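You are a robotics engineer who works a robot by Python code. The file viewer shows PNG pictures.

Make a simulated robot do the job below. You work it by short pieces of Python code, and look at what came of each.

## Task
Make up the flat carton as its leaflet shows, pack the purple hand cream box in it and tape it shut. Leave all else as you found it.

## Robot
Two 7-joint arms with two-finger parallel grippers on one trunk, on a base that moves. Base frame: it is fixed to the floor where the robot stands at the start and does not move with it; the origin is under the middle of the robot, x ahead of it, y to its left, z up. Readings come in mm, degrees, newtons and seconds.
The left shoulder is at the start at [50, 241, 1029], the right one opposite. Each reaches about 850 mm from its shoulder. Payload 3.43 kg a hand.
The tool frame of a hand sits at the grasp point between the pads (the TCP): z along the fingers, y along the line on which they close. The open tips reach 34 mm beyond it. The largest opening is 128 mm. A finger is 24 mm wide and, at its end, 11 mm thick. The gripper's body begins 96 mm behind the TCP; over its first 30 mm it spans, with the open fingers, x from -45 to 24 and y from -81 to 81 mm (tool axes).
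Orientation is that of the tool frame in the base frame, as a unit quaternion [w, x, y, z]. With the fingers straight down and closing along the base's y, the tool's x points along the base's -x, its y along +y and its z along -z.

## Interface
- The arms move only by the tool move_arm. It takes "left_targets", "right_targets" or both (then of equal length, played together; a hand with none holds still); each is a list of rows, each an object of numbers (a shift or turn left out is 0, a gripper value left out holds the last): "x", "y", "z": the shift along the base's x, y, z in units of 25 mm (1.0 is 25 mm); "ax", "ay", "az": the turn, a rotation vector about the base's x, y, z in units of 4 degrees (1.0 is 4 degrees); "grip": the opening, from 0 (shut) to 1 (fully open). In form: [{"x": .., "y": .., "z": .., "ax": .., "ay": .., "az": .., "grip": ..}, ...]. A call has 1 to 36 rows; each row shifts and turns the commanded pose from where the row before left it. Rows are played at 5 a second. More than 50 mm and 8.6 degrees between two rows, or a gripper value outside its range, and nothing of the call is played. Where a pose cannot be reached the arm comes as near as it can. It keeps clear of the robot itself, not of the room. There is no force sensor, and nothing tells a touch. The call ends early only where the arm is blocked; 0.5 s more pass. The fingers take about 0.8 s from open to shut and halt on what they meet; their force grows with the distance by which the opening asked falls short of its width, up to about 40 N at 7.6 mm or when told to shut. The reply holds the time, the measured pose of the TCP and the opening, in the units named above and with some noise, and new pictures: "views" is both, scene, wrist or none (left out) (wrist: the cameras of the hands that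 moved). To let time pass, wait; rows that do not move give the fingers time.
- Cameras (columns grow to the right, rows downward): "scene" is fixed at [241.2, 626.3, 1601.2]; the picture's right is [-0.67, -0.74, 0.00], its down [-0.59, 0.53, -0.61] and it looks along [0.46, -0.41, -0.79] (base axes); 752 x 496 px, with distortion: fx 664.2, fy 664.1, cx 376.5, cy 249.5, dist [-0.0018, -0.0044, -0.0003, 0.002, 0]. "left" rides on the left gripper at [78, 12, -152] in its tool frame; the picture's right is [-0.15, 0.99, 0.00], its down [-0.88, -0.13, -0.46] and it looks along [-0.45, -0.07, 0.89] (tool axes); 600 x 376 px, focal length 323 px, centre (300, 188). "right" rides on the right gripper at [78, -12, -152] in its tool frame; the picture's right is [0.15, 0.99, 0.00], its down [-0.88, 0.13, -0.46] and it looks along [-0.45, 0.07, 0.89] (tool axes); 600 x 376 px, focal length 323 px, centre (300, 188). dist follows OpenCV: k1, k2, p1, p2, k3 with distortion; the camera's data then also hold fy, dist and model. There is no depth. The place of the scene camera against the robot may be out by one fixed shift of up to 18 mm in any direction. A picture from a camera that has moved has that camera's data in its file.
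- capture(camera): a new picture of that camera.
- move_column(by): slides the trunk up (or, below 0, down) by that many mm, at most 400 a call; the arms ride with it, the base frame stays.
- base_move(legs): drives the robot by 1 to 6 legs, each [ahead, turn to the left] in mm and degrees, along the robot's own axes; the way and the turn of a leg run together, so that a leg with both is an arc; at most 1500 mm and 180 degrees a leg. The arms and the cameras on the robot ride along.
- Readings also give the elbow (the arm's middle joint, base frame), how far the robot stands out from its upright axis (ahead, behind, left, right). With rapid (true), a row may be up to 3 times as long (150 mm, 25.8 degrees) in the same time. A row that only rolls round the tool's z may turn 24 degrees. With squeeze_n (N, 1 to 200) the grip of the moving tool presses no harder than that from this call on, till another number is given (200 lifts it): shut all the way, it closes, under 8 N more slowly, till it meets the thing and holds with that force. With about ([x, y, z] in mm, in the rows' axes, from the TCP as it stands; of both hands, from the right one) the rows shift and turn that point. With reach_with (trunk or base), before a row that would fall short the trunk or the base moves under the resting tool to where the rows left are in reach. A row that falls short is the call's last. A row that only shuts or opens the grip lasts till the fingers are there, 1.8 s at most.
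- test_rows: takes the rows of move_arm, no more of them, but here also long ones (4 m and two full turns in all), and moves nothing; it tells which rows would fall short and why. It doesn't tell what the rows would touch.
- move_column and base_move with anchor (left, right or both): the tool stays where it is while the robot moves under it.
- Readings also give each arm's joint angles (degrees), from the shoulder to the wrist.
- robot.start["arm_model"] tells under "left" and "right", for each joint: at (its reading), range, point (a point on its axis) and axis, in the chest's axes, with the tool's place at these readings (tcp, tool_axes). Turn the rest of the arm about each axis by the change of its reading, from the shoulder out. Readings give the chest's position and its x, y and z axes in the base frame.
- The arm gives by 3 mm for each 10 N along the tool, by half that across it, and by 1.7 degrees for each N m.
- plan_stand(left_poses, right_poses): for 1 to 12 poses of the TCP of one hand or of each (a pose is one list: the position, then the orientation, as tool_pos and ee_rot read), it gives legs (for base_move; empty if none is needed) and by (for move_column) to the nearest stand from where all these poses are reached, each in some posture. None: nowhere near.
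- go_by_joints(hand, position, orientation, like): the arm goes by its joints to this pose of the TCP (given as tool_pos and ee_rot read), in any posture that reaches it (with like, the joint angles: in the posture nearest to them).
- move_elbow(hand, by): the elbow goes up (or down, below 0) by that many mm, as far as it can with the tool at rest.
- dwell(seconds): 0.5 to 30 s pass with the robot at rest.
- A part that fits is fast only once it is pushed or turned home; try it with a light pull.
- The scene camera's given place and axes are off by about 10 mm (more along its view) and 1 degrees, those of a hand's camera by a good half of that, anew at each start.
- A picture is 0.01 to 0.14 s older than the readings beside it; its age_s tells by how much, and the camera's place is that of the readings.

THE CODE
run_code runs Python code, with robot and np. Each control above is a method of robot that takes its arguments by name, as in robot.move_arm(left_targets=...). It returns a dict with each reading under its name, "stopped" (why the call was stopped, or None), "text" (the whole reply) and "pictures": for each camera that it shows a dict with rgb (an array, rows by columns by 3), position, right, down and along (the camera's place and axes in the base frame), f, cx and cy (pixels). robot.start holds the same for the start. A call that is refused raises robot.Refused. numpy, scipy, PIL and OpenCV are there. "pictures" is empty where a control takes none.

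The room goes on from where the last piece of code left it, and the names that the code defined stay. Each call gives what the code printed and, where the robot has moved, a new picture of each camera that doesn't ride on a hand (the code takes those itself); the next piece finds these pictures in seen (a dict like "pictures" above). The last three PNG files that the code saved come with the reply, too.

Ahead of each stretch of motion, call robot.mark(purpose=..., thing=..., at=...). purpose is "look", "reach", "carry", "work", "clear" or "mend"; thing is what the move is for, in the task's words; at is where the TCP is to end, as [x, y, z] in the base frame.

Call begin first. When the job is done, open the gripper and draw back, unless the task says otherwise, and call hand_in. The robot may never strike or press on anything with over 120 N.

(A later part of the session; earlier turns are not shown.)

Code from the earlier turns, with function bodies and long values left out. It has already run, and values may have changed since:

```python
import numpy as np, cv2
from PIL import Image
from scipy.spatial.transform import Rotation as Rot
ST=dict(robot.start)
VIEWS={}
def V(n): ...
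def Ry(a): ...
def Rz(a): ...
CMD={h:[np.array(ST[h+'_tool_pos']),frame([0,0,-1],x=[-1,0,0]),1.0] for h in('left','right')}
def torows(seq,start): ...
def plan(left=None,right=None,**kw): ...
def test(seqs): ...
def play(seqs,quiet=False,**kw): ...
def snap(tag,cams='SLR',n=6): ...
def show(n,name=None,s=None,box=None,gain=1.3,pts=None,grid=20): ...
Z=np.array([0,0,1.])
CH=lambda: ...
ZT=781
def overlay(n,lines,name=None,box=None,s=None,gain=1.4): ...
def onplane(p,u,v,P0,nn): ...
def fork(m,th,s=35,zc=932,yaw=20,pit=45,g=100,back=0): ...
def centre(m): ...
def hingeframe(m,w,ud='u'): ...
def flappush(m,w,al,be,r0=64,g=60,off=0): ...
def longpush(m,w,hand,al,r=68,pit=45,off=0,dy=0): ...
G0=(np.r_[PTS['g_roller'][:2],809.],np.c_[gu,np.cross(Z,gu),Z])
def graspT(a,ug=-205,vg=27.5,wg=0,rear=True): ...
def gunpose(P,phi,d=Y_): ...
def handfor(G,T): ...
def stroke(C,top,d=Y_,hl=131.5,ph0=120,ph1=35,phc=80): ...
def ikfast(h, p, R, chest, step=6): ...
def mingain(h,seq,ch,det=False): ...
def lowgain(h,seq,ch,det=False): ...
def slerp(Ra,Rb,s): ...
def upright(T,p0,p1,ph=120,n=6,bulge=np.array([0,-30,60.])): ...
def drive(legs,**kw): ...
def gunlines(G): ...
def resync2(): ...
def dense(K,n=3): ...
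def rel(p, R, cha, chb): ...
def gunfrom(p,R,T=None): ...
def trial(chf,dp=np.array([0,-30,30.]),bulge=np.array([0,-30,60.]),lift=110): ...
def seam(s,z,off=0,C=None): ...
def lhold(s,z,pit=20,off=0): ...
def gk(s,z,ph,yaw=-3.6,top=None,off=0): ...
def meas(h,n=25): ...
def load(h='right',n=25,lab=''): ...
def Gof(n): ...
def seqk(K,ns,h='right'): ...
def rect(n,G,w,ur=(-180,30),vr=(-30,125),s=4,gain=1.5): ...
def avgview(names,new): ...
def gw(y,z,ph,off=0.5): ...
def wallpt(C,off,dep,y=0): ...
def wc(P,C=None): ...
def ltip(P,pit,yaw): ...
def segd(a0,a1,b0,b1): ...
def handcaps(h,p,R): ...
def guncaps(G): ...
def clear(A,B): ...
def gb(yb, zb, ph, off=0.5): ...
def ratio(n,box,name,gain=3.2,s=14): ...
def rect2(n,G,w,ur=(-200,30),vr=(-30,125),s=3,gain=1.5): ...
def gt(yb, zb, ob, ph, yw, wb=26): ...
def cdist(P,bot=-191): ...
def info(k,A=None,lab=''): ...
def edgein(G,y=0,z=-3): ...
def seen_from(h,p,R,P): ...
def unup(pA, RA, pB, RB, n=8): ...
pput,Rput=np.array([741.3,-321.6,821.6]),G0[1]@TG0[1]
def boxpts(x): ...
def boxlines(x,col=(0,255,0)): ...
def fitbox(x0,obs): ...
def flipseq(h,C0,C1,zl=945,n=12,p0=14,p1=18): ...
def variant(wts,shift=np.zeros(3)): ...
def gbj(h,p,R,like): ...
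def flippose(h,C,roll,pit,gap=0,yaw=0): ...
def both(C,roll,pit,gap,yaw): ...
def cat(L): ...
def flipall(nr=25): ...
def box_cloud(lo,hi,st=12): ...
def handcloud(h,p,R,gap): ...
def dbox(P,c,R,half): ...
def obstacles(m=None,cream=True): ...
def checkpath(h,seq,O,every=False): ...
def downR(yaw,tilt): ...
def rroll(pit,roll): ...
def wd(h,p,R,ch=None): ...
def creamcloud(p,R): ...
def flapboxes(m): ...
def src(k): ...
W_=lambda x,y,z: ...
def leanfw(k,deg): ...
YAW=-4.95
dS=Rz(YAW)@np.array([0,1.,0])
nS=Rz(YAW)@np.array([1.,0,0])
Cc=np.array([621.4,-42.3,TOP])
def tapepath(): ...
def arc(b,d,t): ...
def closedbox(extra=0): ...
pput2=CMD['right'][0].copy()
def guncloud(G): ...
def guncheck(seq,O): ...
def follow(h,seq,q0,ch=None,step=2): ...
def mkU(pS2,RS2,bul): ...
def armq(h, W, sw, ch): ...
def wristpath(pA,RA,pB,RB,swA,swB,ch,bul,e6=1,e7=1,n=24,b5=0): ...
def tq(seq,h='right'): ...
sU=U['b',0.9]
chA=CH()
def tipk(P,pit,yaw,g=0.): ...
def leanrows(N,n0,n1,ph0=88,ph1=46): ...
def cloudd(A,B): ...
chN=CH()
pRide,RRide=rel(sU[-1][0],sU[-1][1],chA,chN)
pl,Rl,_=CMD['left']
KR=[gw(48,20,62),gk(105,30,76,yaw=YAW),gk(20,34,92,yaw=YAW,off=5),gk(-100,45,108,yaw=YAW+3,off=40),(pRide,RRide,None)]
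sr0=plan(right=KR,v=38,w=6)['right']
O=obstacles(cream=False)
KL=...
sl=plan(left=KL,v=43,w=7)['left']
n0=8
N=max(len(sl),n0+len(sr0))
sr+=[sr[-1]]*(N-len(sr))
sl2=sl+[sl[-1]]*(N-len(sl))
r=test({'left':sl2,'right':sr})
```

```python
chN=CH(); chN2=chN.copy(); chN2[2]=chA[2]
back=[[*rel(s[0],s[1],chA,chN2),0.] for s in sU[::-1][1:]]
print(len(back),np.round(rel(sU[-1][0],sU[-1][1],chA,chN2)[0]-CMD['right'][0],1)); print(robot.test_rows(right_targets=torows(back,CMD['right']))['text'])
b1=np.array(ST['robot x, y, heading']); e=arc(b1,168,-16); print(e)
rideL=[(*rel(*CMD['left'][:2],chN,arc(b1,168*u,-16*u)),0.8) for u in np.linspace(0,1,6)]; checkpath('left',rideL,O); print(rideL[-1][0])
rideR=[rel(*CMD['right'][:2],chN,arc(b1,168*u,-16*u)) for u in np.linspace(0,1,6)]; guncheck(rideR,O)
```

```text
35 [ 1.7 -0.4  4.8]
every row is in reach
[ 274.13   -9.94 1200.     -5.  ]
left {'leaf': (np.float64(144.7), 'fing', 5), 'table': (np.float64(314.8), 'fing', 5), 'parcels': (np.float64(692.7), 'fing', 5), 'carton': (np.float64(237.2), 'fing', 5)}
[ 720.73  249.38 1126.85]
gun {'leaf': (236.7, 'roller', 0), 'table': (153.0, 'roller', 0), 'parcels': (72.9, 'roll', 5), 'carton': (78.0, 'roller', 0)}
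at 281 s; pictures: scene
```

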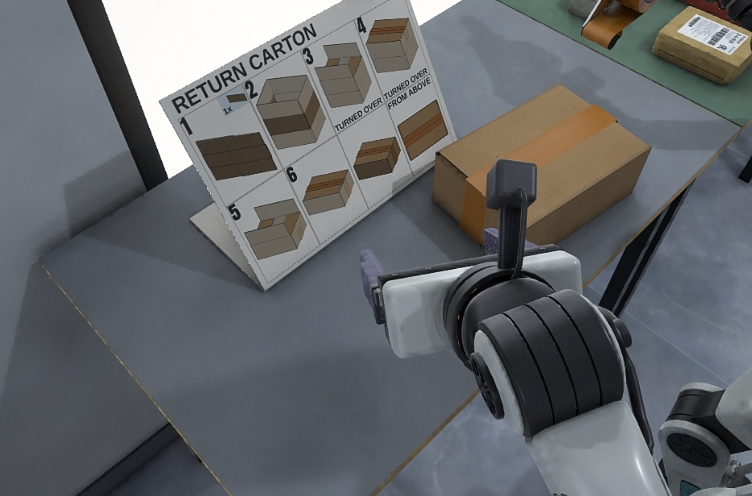

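```python
robot.mark(purpose='carry',thing='tape gun',at=[float(v) for v in pput2])
drive([[165,-16]])
pr1,Rr1=meas('right',25); pl1,Rl1=meas('left',15)
print((pr1-CMD['right'][0]).round(1),np.degrees(Rot.from_matrix(Rr1@CMD['right'][1].T).as_rotvec()).round(2))
CMD['right'][0]=pr1; CMD['right'][1]=Rr1; CMD['left'][0]=pl1; CMD['left'][1]=Rl1
rev=[[s[0],s[1],0.] for s in sU[::-1]]
d0=pr1-rev[0][0]; r0=Rot.from_matrix(Rr1@rev[0][1].T).as_rotvec(); print(d0.round(1),np.degrees(r0).round(1))
rev=[[s[0]+d0*max(0,1-i/24),Rot.from_rotvec(r0*max(0,1-i/24)).as_matrix()@s[1],0.] for i,s in enumerate(rev)][1:]
print([round(s[0][2]-pput2[2],1) for s in rev[-5:]])
print(robot.test_rows(right_targets=torows(rev+[[pput2,Rput,0.]],CMD['right']))['text']); guncheck(rev[:-4],O)
```

```text
stopped: None base [274.2, -9.0, -5.6]
left pos [ 723.8  243.8 1124.1] err [-4.05 -1.04 -1.95] rot err [-0.03  0.06  0.17] gap 102.6 q [107.0, 97.4, -88.8, 127.9, -71.9, 56.1, -10.7] elb [356.1, 537.4, 1192.2]
right pos [ 730.3 -519.2 1101.2] err [-2.75 -0.32 -0.86] rot err [-0.01  0.18  0.25] gap 21.8 q [-13.1, 69.4, -13.2, 119.3, -64.9, -62.0, -29.8] elb [266.4, -541.4, 1083.7]
t 283.1 chest [275.1, -11.0, 1198.7] base [274.2, -9.0, -5.6]
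[-2.7 -0.8 -2.7] [0.1  0.16 0.24]
[-7.7 -4.4 -7.5] [ 0.1  0.2 -0.4]
[np.float64(87.4), np.float64(87.5), np.float64(59.4), np.float64(29.5), np.float64(9.6)]
every row is in reach
gun {'leaf': (112.2, 'handle', 18), 'table': (61.4, 'handle', 27), 'parcels': (71.0, 'roll', 0), 'carton': (60.2, 'handle', 25)}
at 283 s; pictures: scene
```

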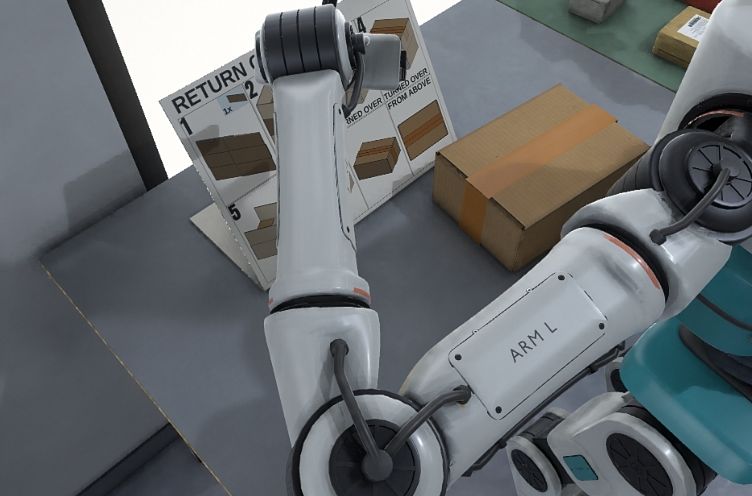

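```python
rev2=rev[:-2]+[[pput2+Z*32,Rput,0.],[pput2+Z*13,Rput,0.]]
t=robot.test_rows(right_targets=torows(rev2,CMD['right']))['text']; print(t)
if 'every row is in reach' in t:
    play({'right':rev2})
    load('right',n=25)
    snap('82',n=12); Gn=Gof('S82')
    show('R82',gain=1.3,name='a.png'); overlay('S82',gunlines(G0),box=(470,0,680,130),name='b.png')
```

```text
every row is in reach
right pos [ 742.2 -321.9  837.4] err [ 0.9 -0.3  2.5] rot err [-0.63  0.43 -0.11] gap 21.8 q [87.0, 21.8, -119.2, 52.7, -68.9, 90.7, -170.5] elb [581.8, -384.1, 1174.5]
t 290.5 chest [275.3, -10.8, 1199.0] base [274.1, -12.1, -5.4]
 right dp [-0.6  1.   4.2] drot [-0.64  0.44 -0.12] roller s -242.9 off 344.5 z 823.4 (moved [-0.7  0.4  2.6]) phi 178.0
at 290 s; pictures: scene, a.png, b.png
```

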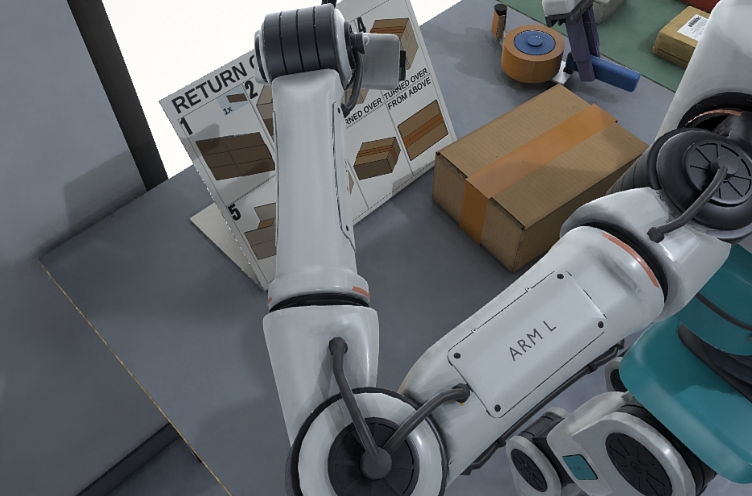

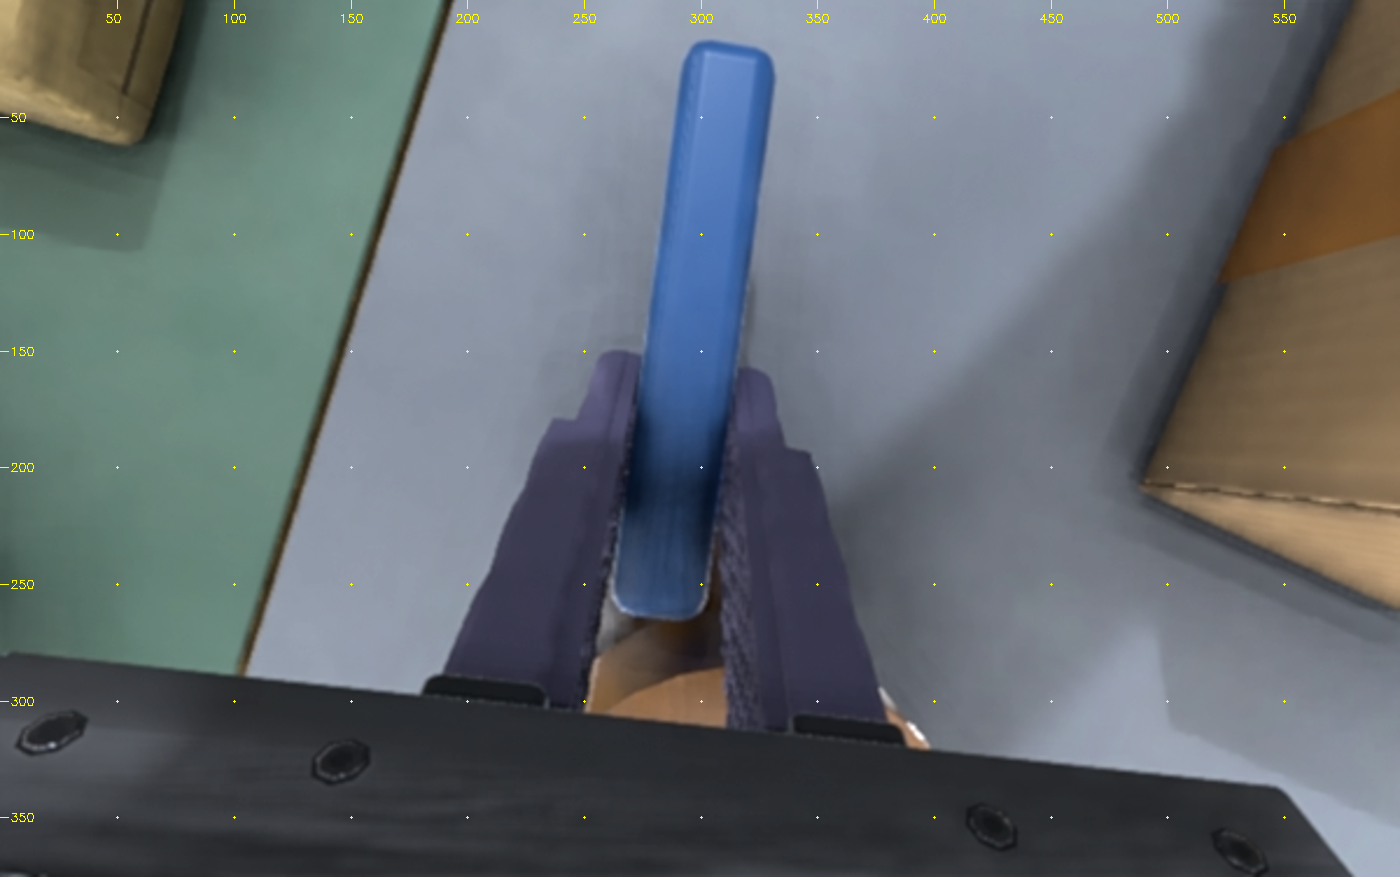

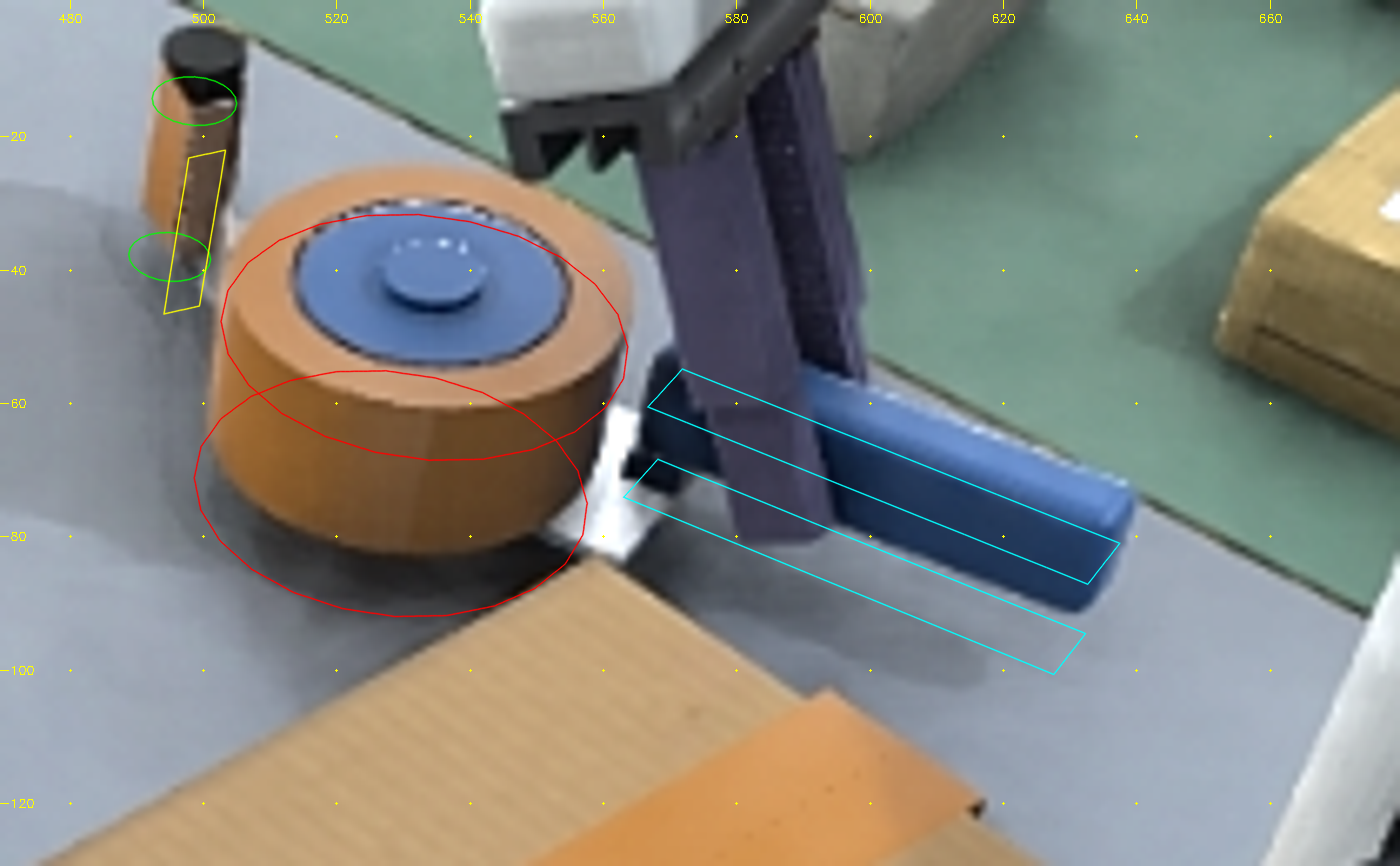

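```python
P0=seam(-131,830)
for n,pts in (('R82',((544,64),(523,121),(599,39),(599,100))),('R66',((557,58),(531,117)))):
    for u,v in pts:
        P=onplane(V(n),u,v,P0,dS); print(n,(u,v),'off',round((P-Cc)@nS,1),'height',round(P[2]-ZT,1))
show('R82',box=(480,0,600,140),gain=2.0,name='a.png')
```

```text
R82 (544, 64) off -26.9 height -10.4
R82 (523, 121) off 21.7 height -5.4
R82 (599, 39) off -26.2 height 32.9
R82 (599, 100) off 21.5 height 52.4
R66 (557, 58) off -26.8 height 50.0
R66 (531, 117) off 20.5 height 50.1
at 290 s; pictures: a.png
```

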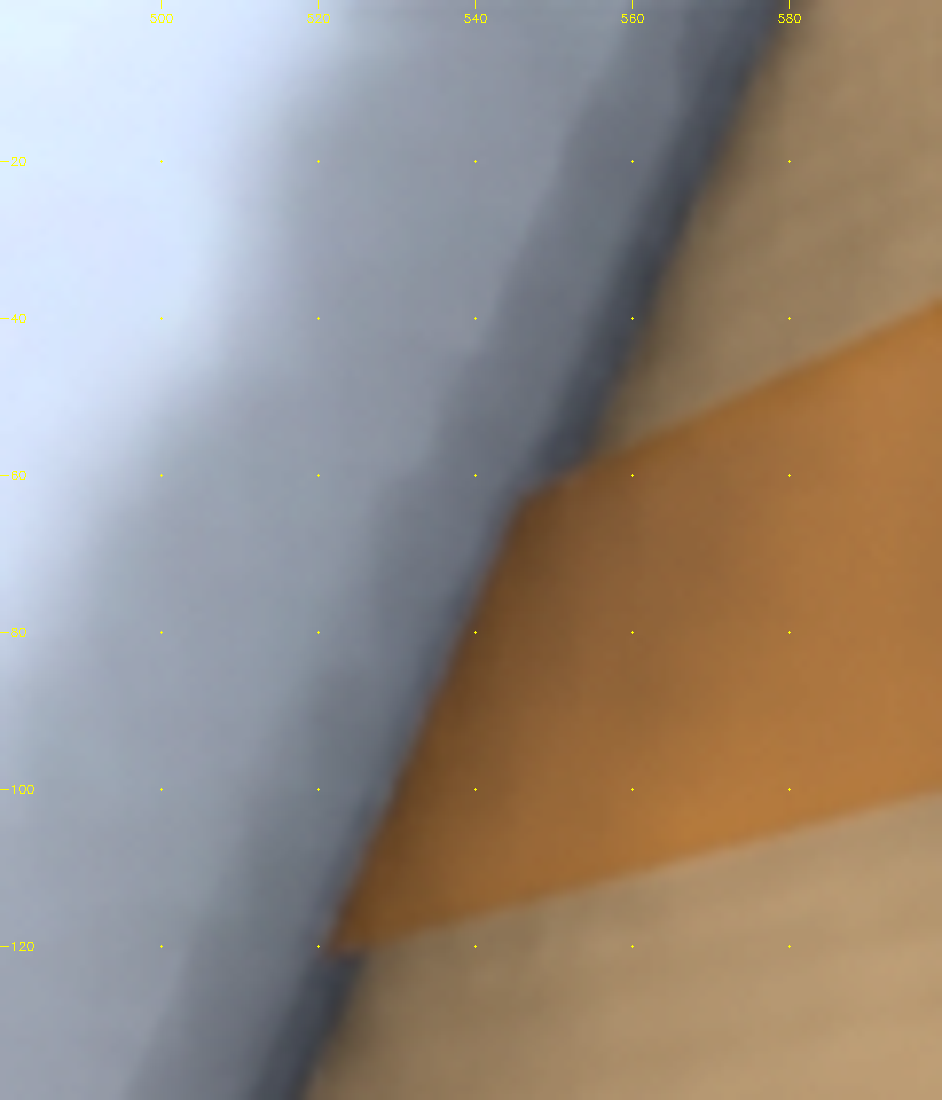

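```python
pm,Rm=meas('right',30); ptgt=pput+np.array([-1.45,-1.45,0.04]); Rtgt=Rot.from_rotvec(np.radians([-0.16,-0.5,-0.18])).as_matrix()@Rput
pD=CMD['right'][0]+(ptgt-pm)-Z*0.8; RD=Rtgt@Rm.T@CMD['right'][1]; print(pD-pput)
down=[[pD+Z*7,RD,0.],[pD+Z*2,RD,0.],[pD,RD,0.]]
up=[[pD+Z*8,RD,0.45],[pD+Z*28,RD,0.45],[pD+Z*55,RD,0.5],[pD+np.array([-3,0,76.]),RD,0.7],[pD+np.array([-5,0,85.]),RD,0.8]]
t=robot.test_rows(right_targets=torows(down+up,CMD['right']))['text']; print(t)
if 'every row is in reach' in t:
    robot.mark(purpose='carry',thing='tape gun',at=[float(v) for v in pD])
    play({'right':down},quiet=True); p,R=meas('right',20); print((p-ptgt).round(1))
    if abs(p[2]-ptgt[2])<2.5:
        robot.mark(purpose='clear',thing='tape gun',at=[float(v) for v in up[-1][0]])
        play({'right':[[pD,RD,0.45]]+up})
        snap('83',n=12)
        overlay('R83',gunlines(G0),gain=1.3,name='a.png'); show('R83',box=(440,0,600,260),gain=1.8,name='c.png'); overlay('S83',gunlines(G0),box=(420,0,700,280),name='b.png')
```

```text
[-0.8  -2.46 -4.99]
every row is in reach
[ 0.5 -1.2  0.9]
right pos [ 733.6 -322.6  902.9] err [-1.9   1.46  1.29] rot err [-0.04  0.17 -0.04] gap 102.5 q [95.3, 27.5, -117.9, 63.5, -67.6, 94.1, -166.6] elb [566.4, -409.8, 1216.2]
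t 294.1 chest [275.0, -10.6, 1199.0] base [274.1, -12.1, -5.4]
at 294 s; pictures: scene, a.png, c.png, b.png
```

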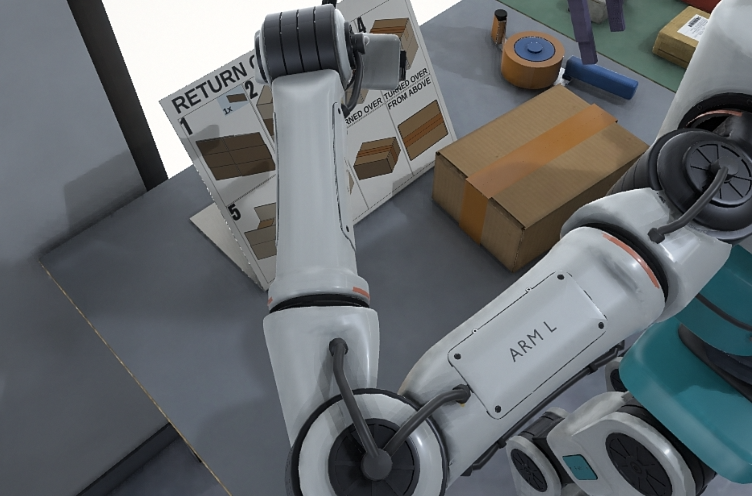

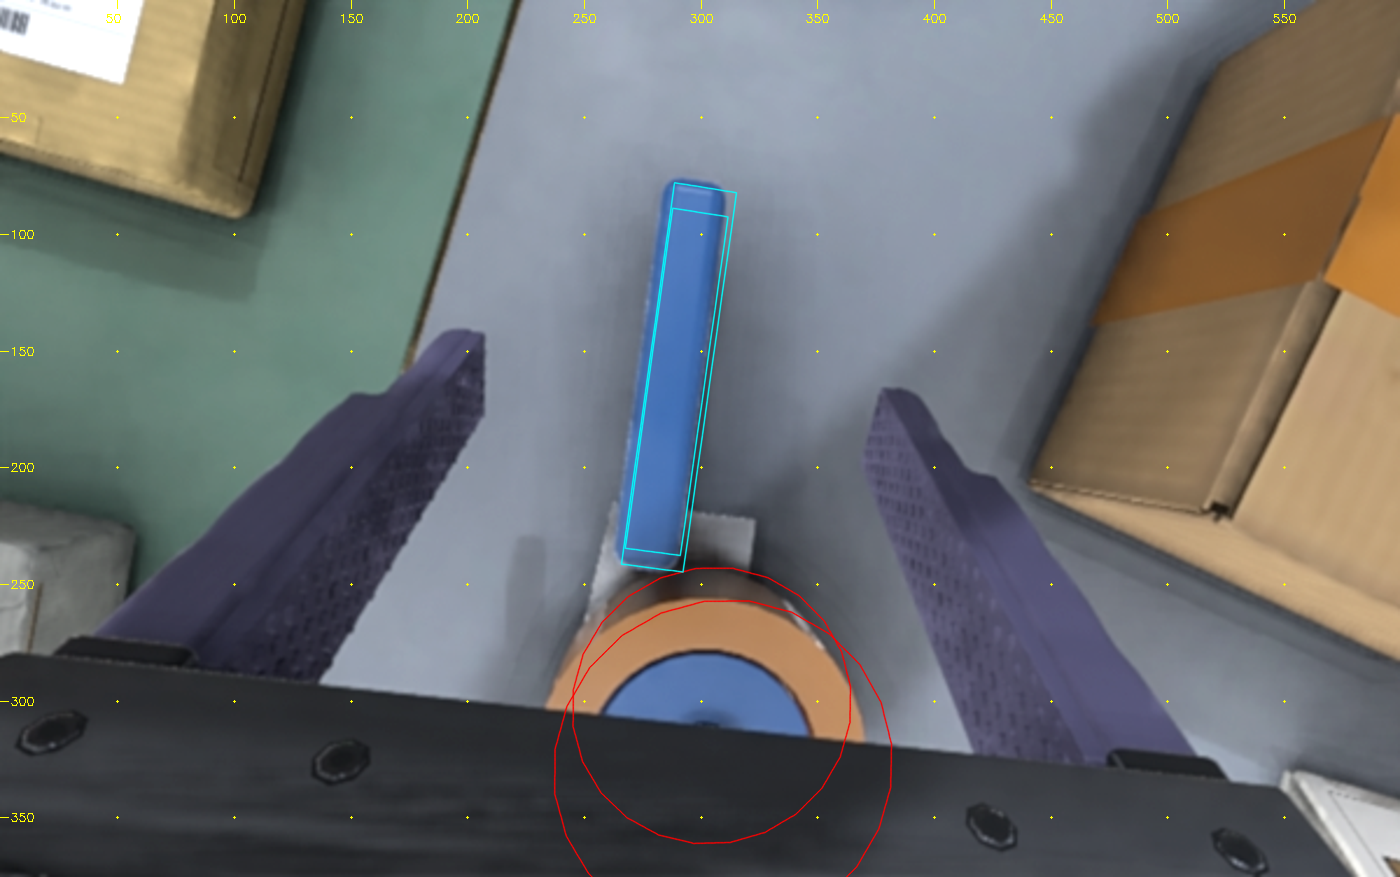

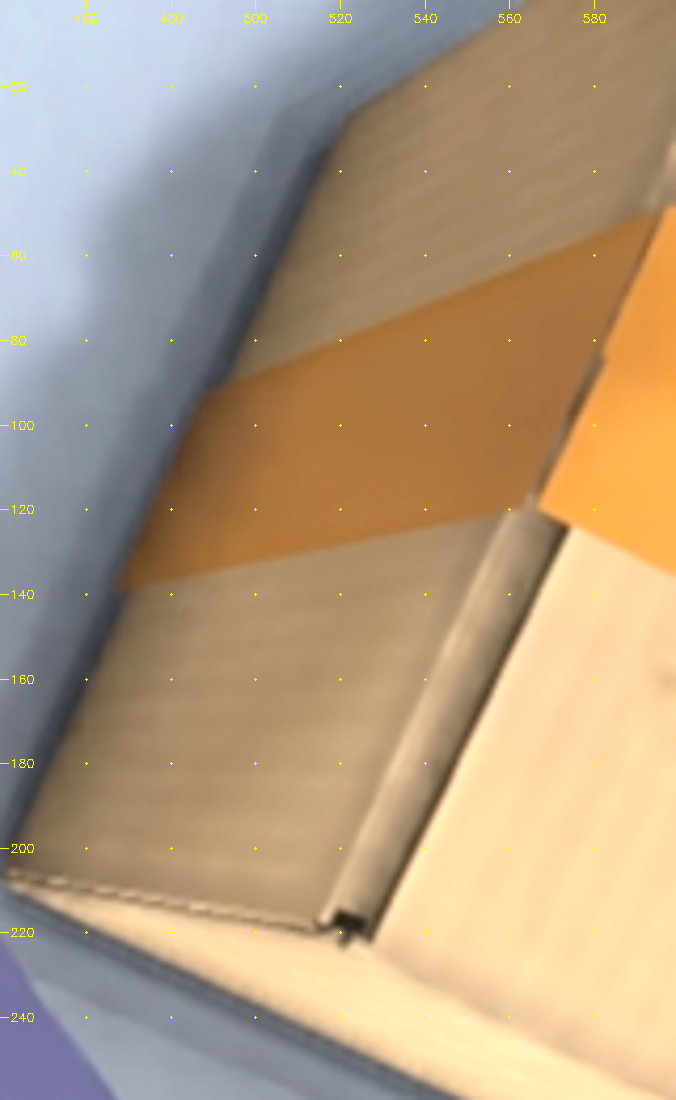

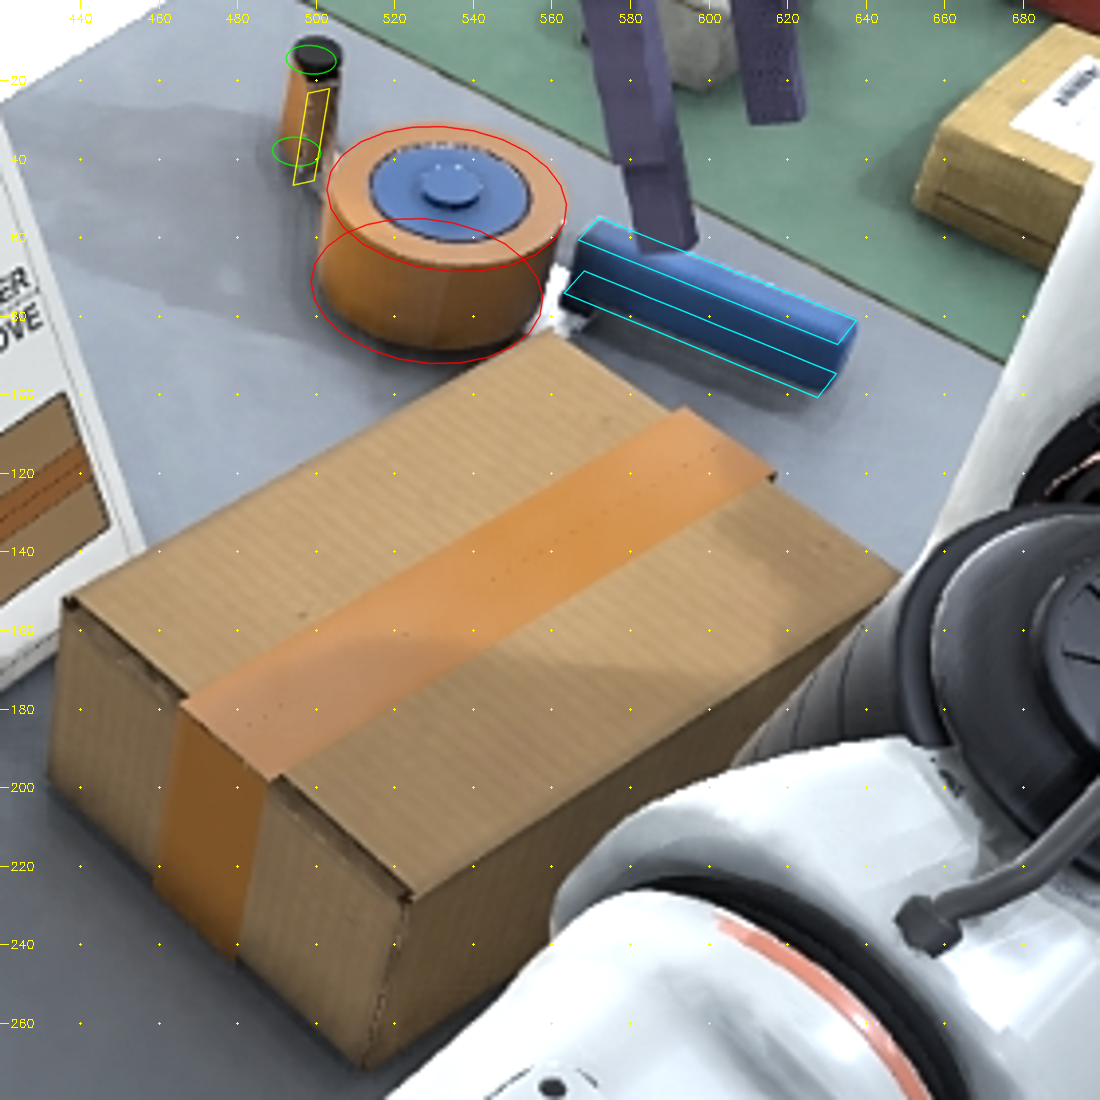

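```python
p,R,g=CMD['right']; Rn=Rz(-12)@Ry(-14)@R
sq=plan(right=[(p+np.array([-45,-5,110.]),Rn,0.8)],v=28,w=5); r=test(sq); checkpath('right',sq['right'],{**O,'gun':obstacles()['gun']})
if 'every row is in reach' in r['text']:
    robot.mark(purpose='clear',thing='tape gun',at=[float(v) for v in sq['right'][-1][0]])
    play(sq)
snap('84',n=12)
first=[k for k in VIEWS if VIEWS[k]['cam']=='scene'][0]; print(first)
a=VIEWS[first]['rgb']; b=VIEWS['S84']['rgb']
Image.fromarray(np.clip(np.vstack([a,b])*1.25,0,255).astype(np.uint8)).resize((1128,1488),Image.BICUBIC).save('a.png')
A=a.astype(float).mean(2); B=b.astype(float).mean(2)
for nm,bx in (('leaflet 5',(205,190,255,262)),('leaflet title',(165,70,255,120)),('parcel',(650,5,700,65))):
    x=A[bx[1]:bx[3],bx[0]:bx[2]]; y=B[bx[1]:bx[3],bx[0]:bx[2]]; print(nm,cv2.phaseCorrelate(x,y,cv2.createHanningWindow(x.shape[::-1],cv2.CV_64F)))
show('R84',gain=1.3,name='b.png'); show('L84',gain=1.3,name='c.png')
```

```text
TEST 7 rows: every row is in reach
right {'leaf': (np.float64(212.5), 'body', 0), 'table': (np.float64(91.9), 'fing', 0), 'parcels': (np.float64(79.7), 'fing', 0), 'carton': (np.float64(84.1), 'fing', 1), 'gun': (np.float64(35.9), 'fing', 0)}
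right pos [ 688.9 -325.3 1012.9] err [-1.6   3.76  1.29] rot err [-0.21  0.05  0.03] gap 102.5 q [114.4, 45.9, -115.8, 95.3, -69.2, 91.6, -140.9] elb [495.4, -484.4, 1282.6]
t 296.0 chest [275.1, -10.5, 1198.7] base [274.1, -12.1, -5.4]
S0
leaflet 5 ((0.046945669531439194, 0.023117242927412462), 0.94960870451355)
leaflet title ((-0.009008152219749377, 0.013854370401599425), 0.9987748646613135)
parcel ((0.01015102765167697, 0.05095660069698127), 0.9695987854705781)
at 296 s; pictures: scene, a.png, b.png, c.png
```

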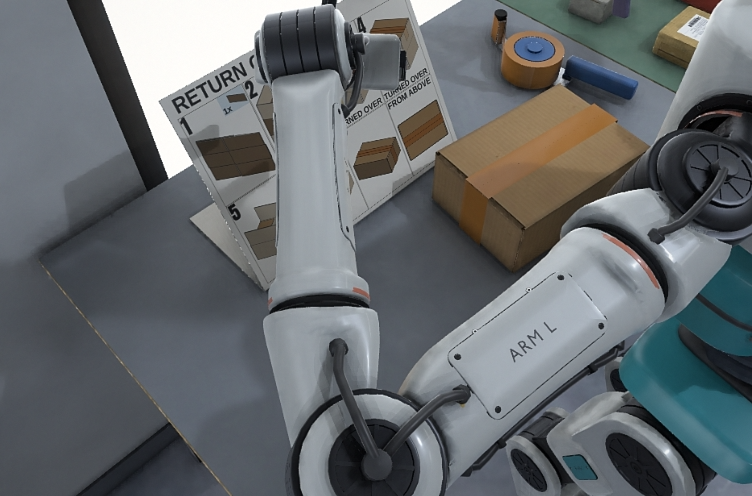

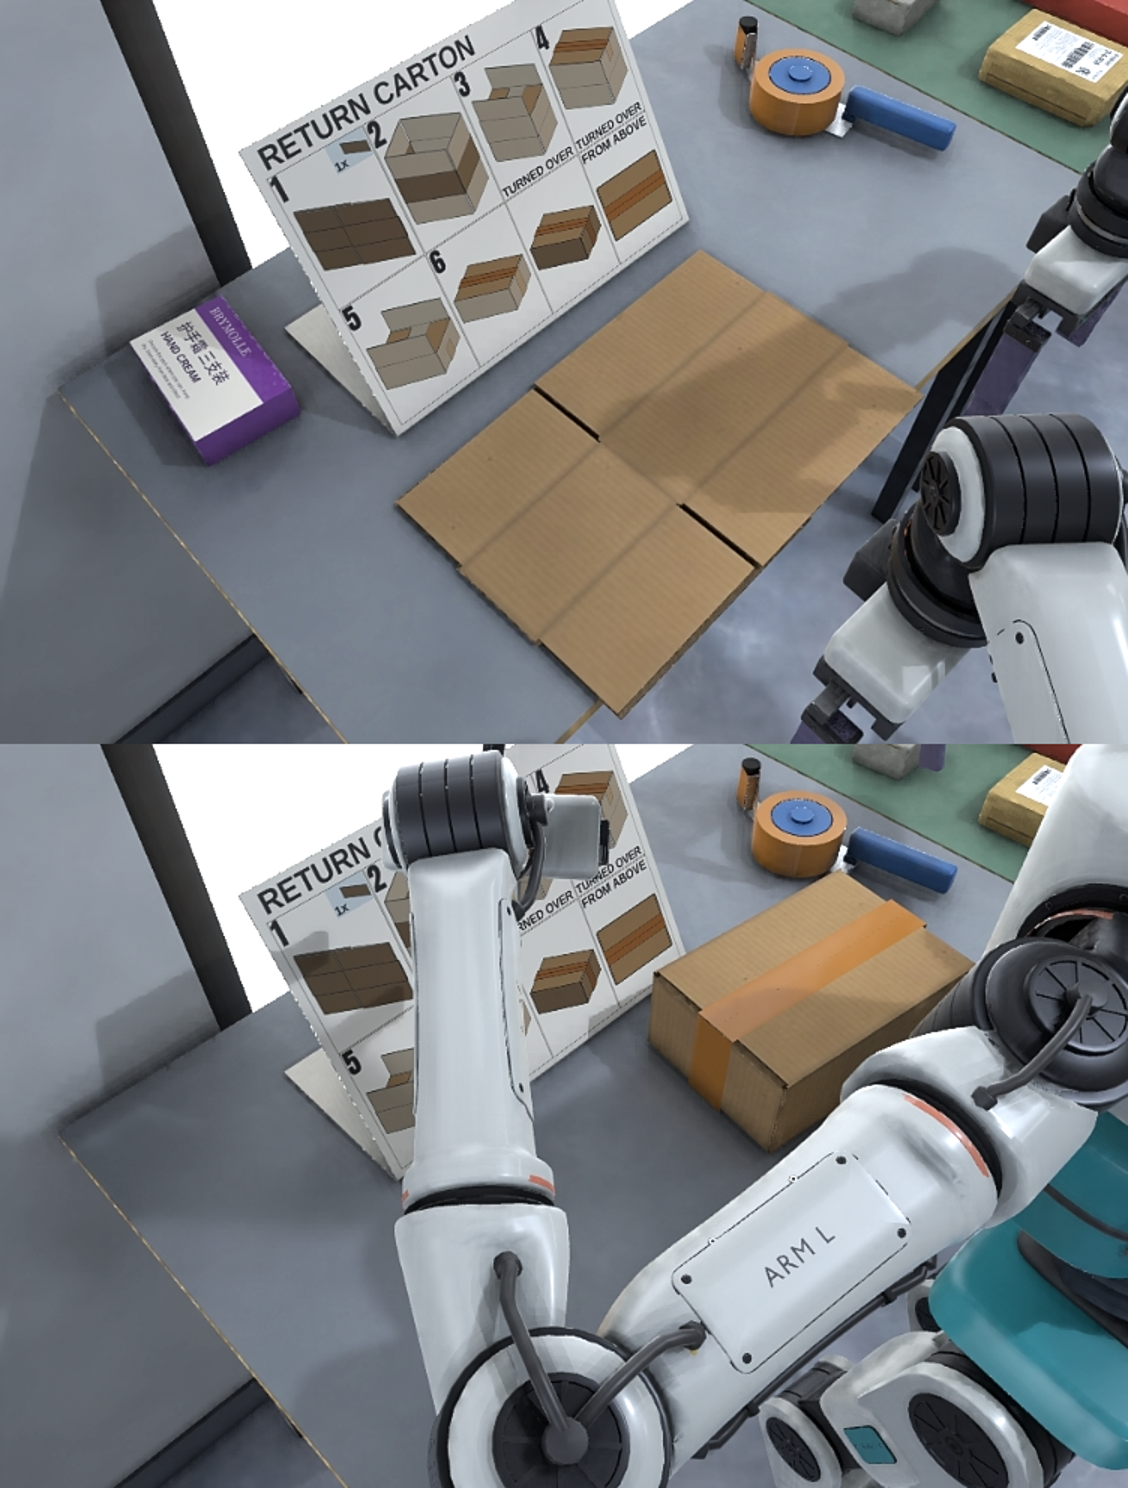

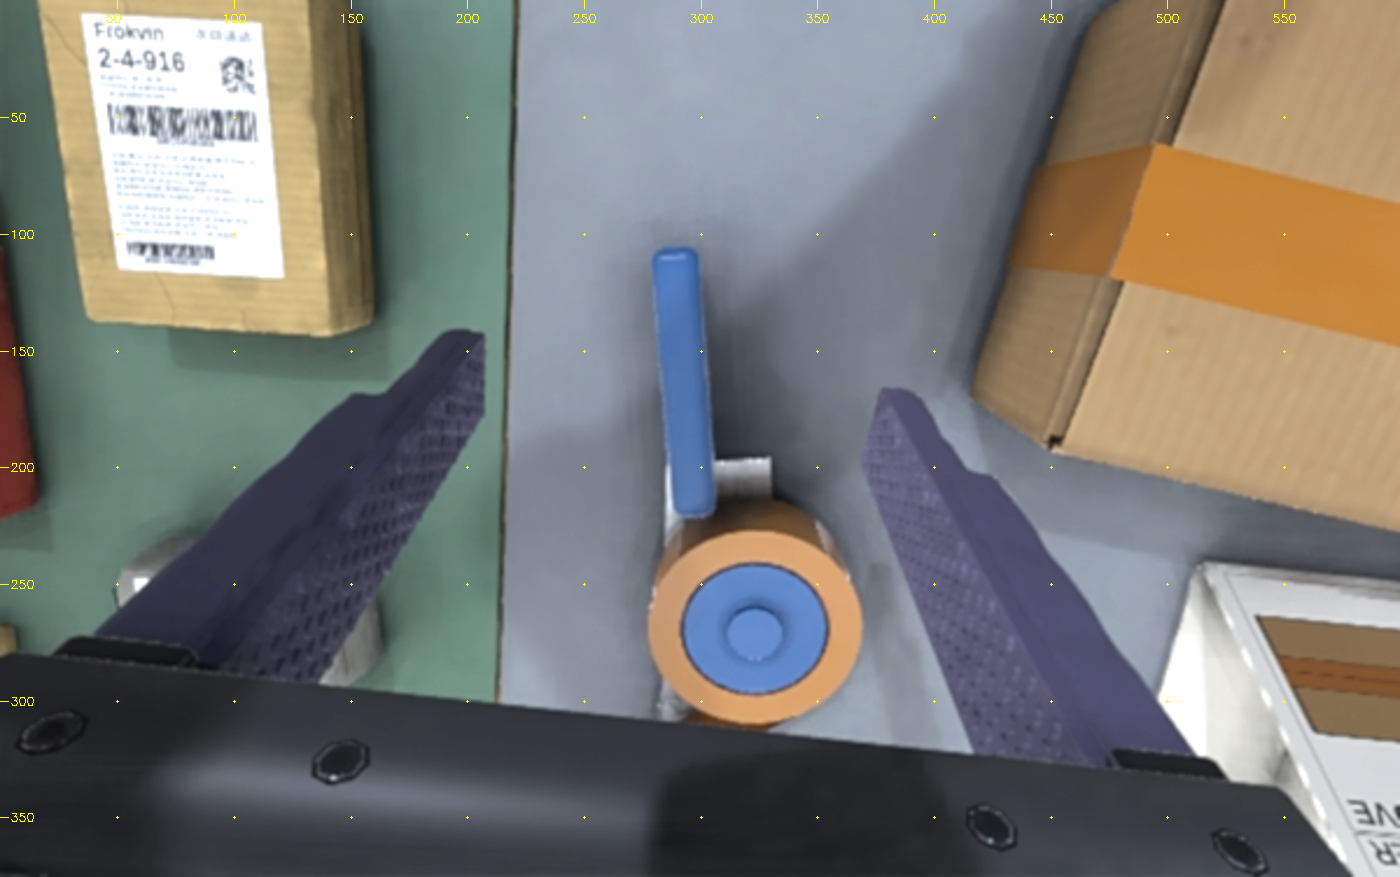

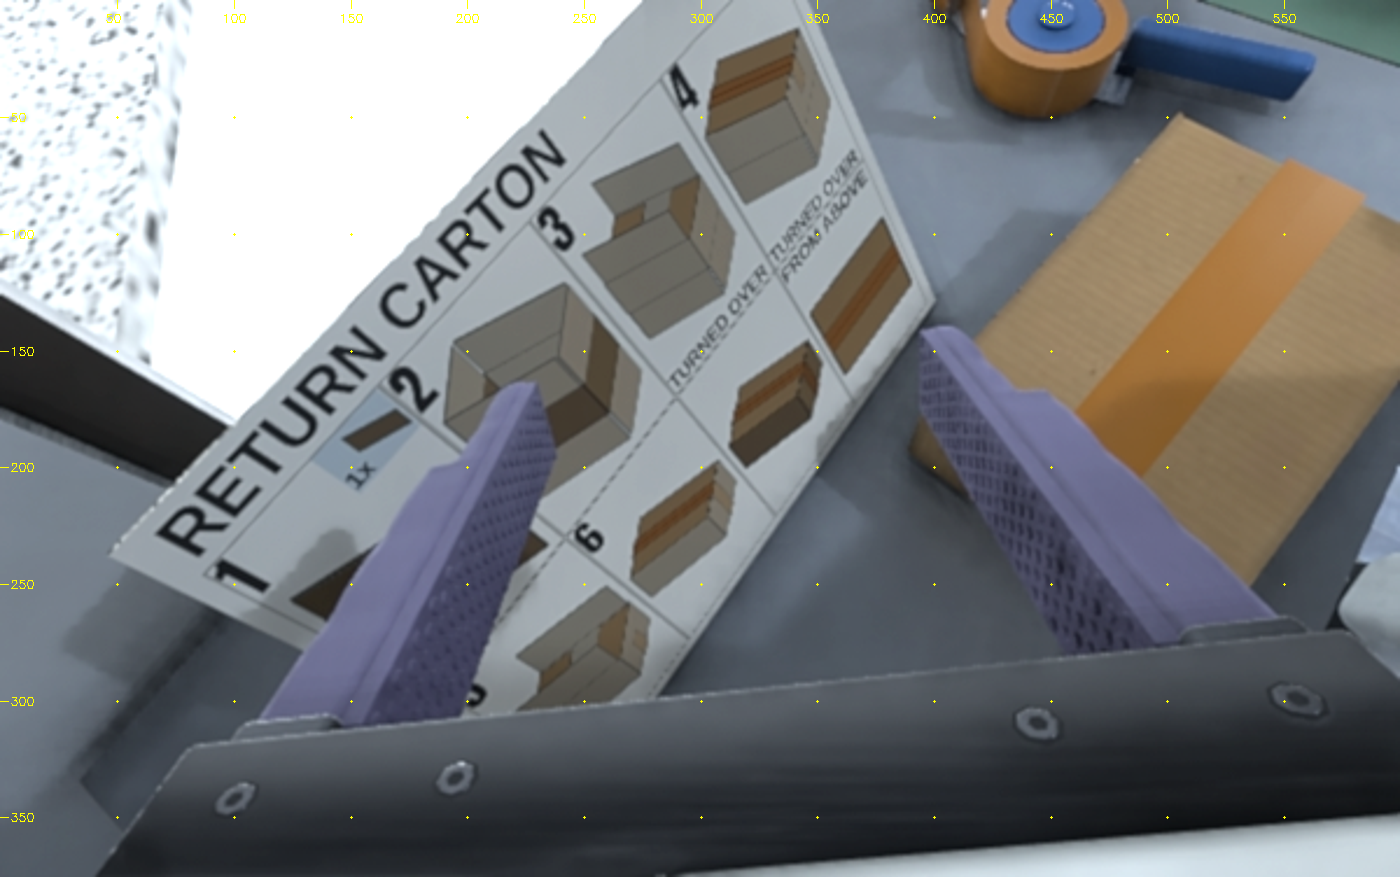

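Request:
hand_in()

```text
Handed in.
```

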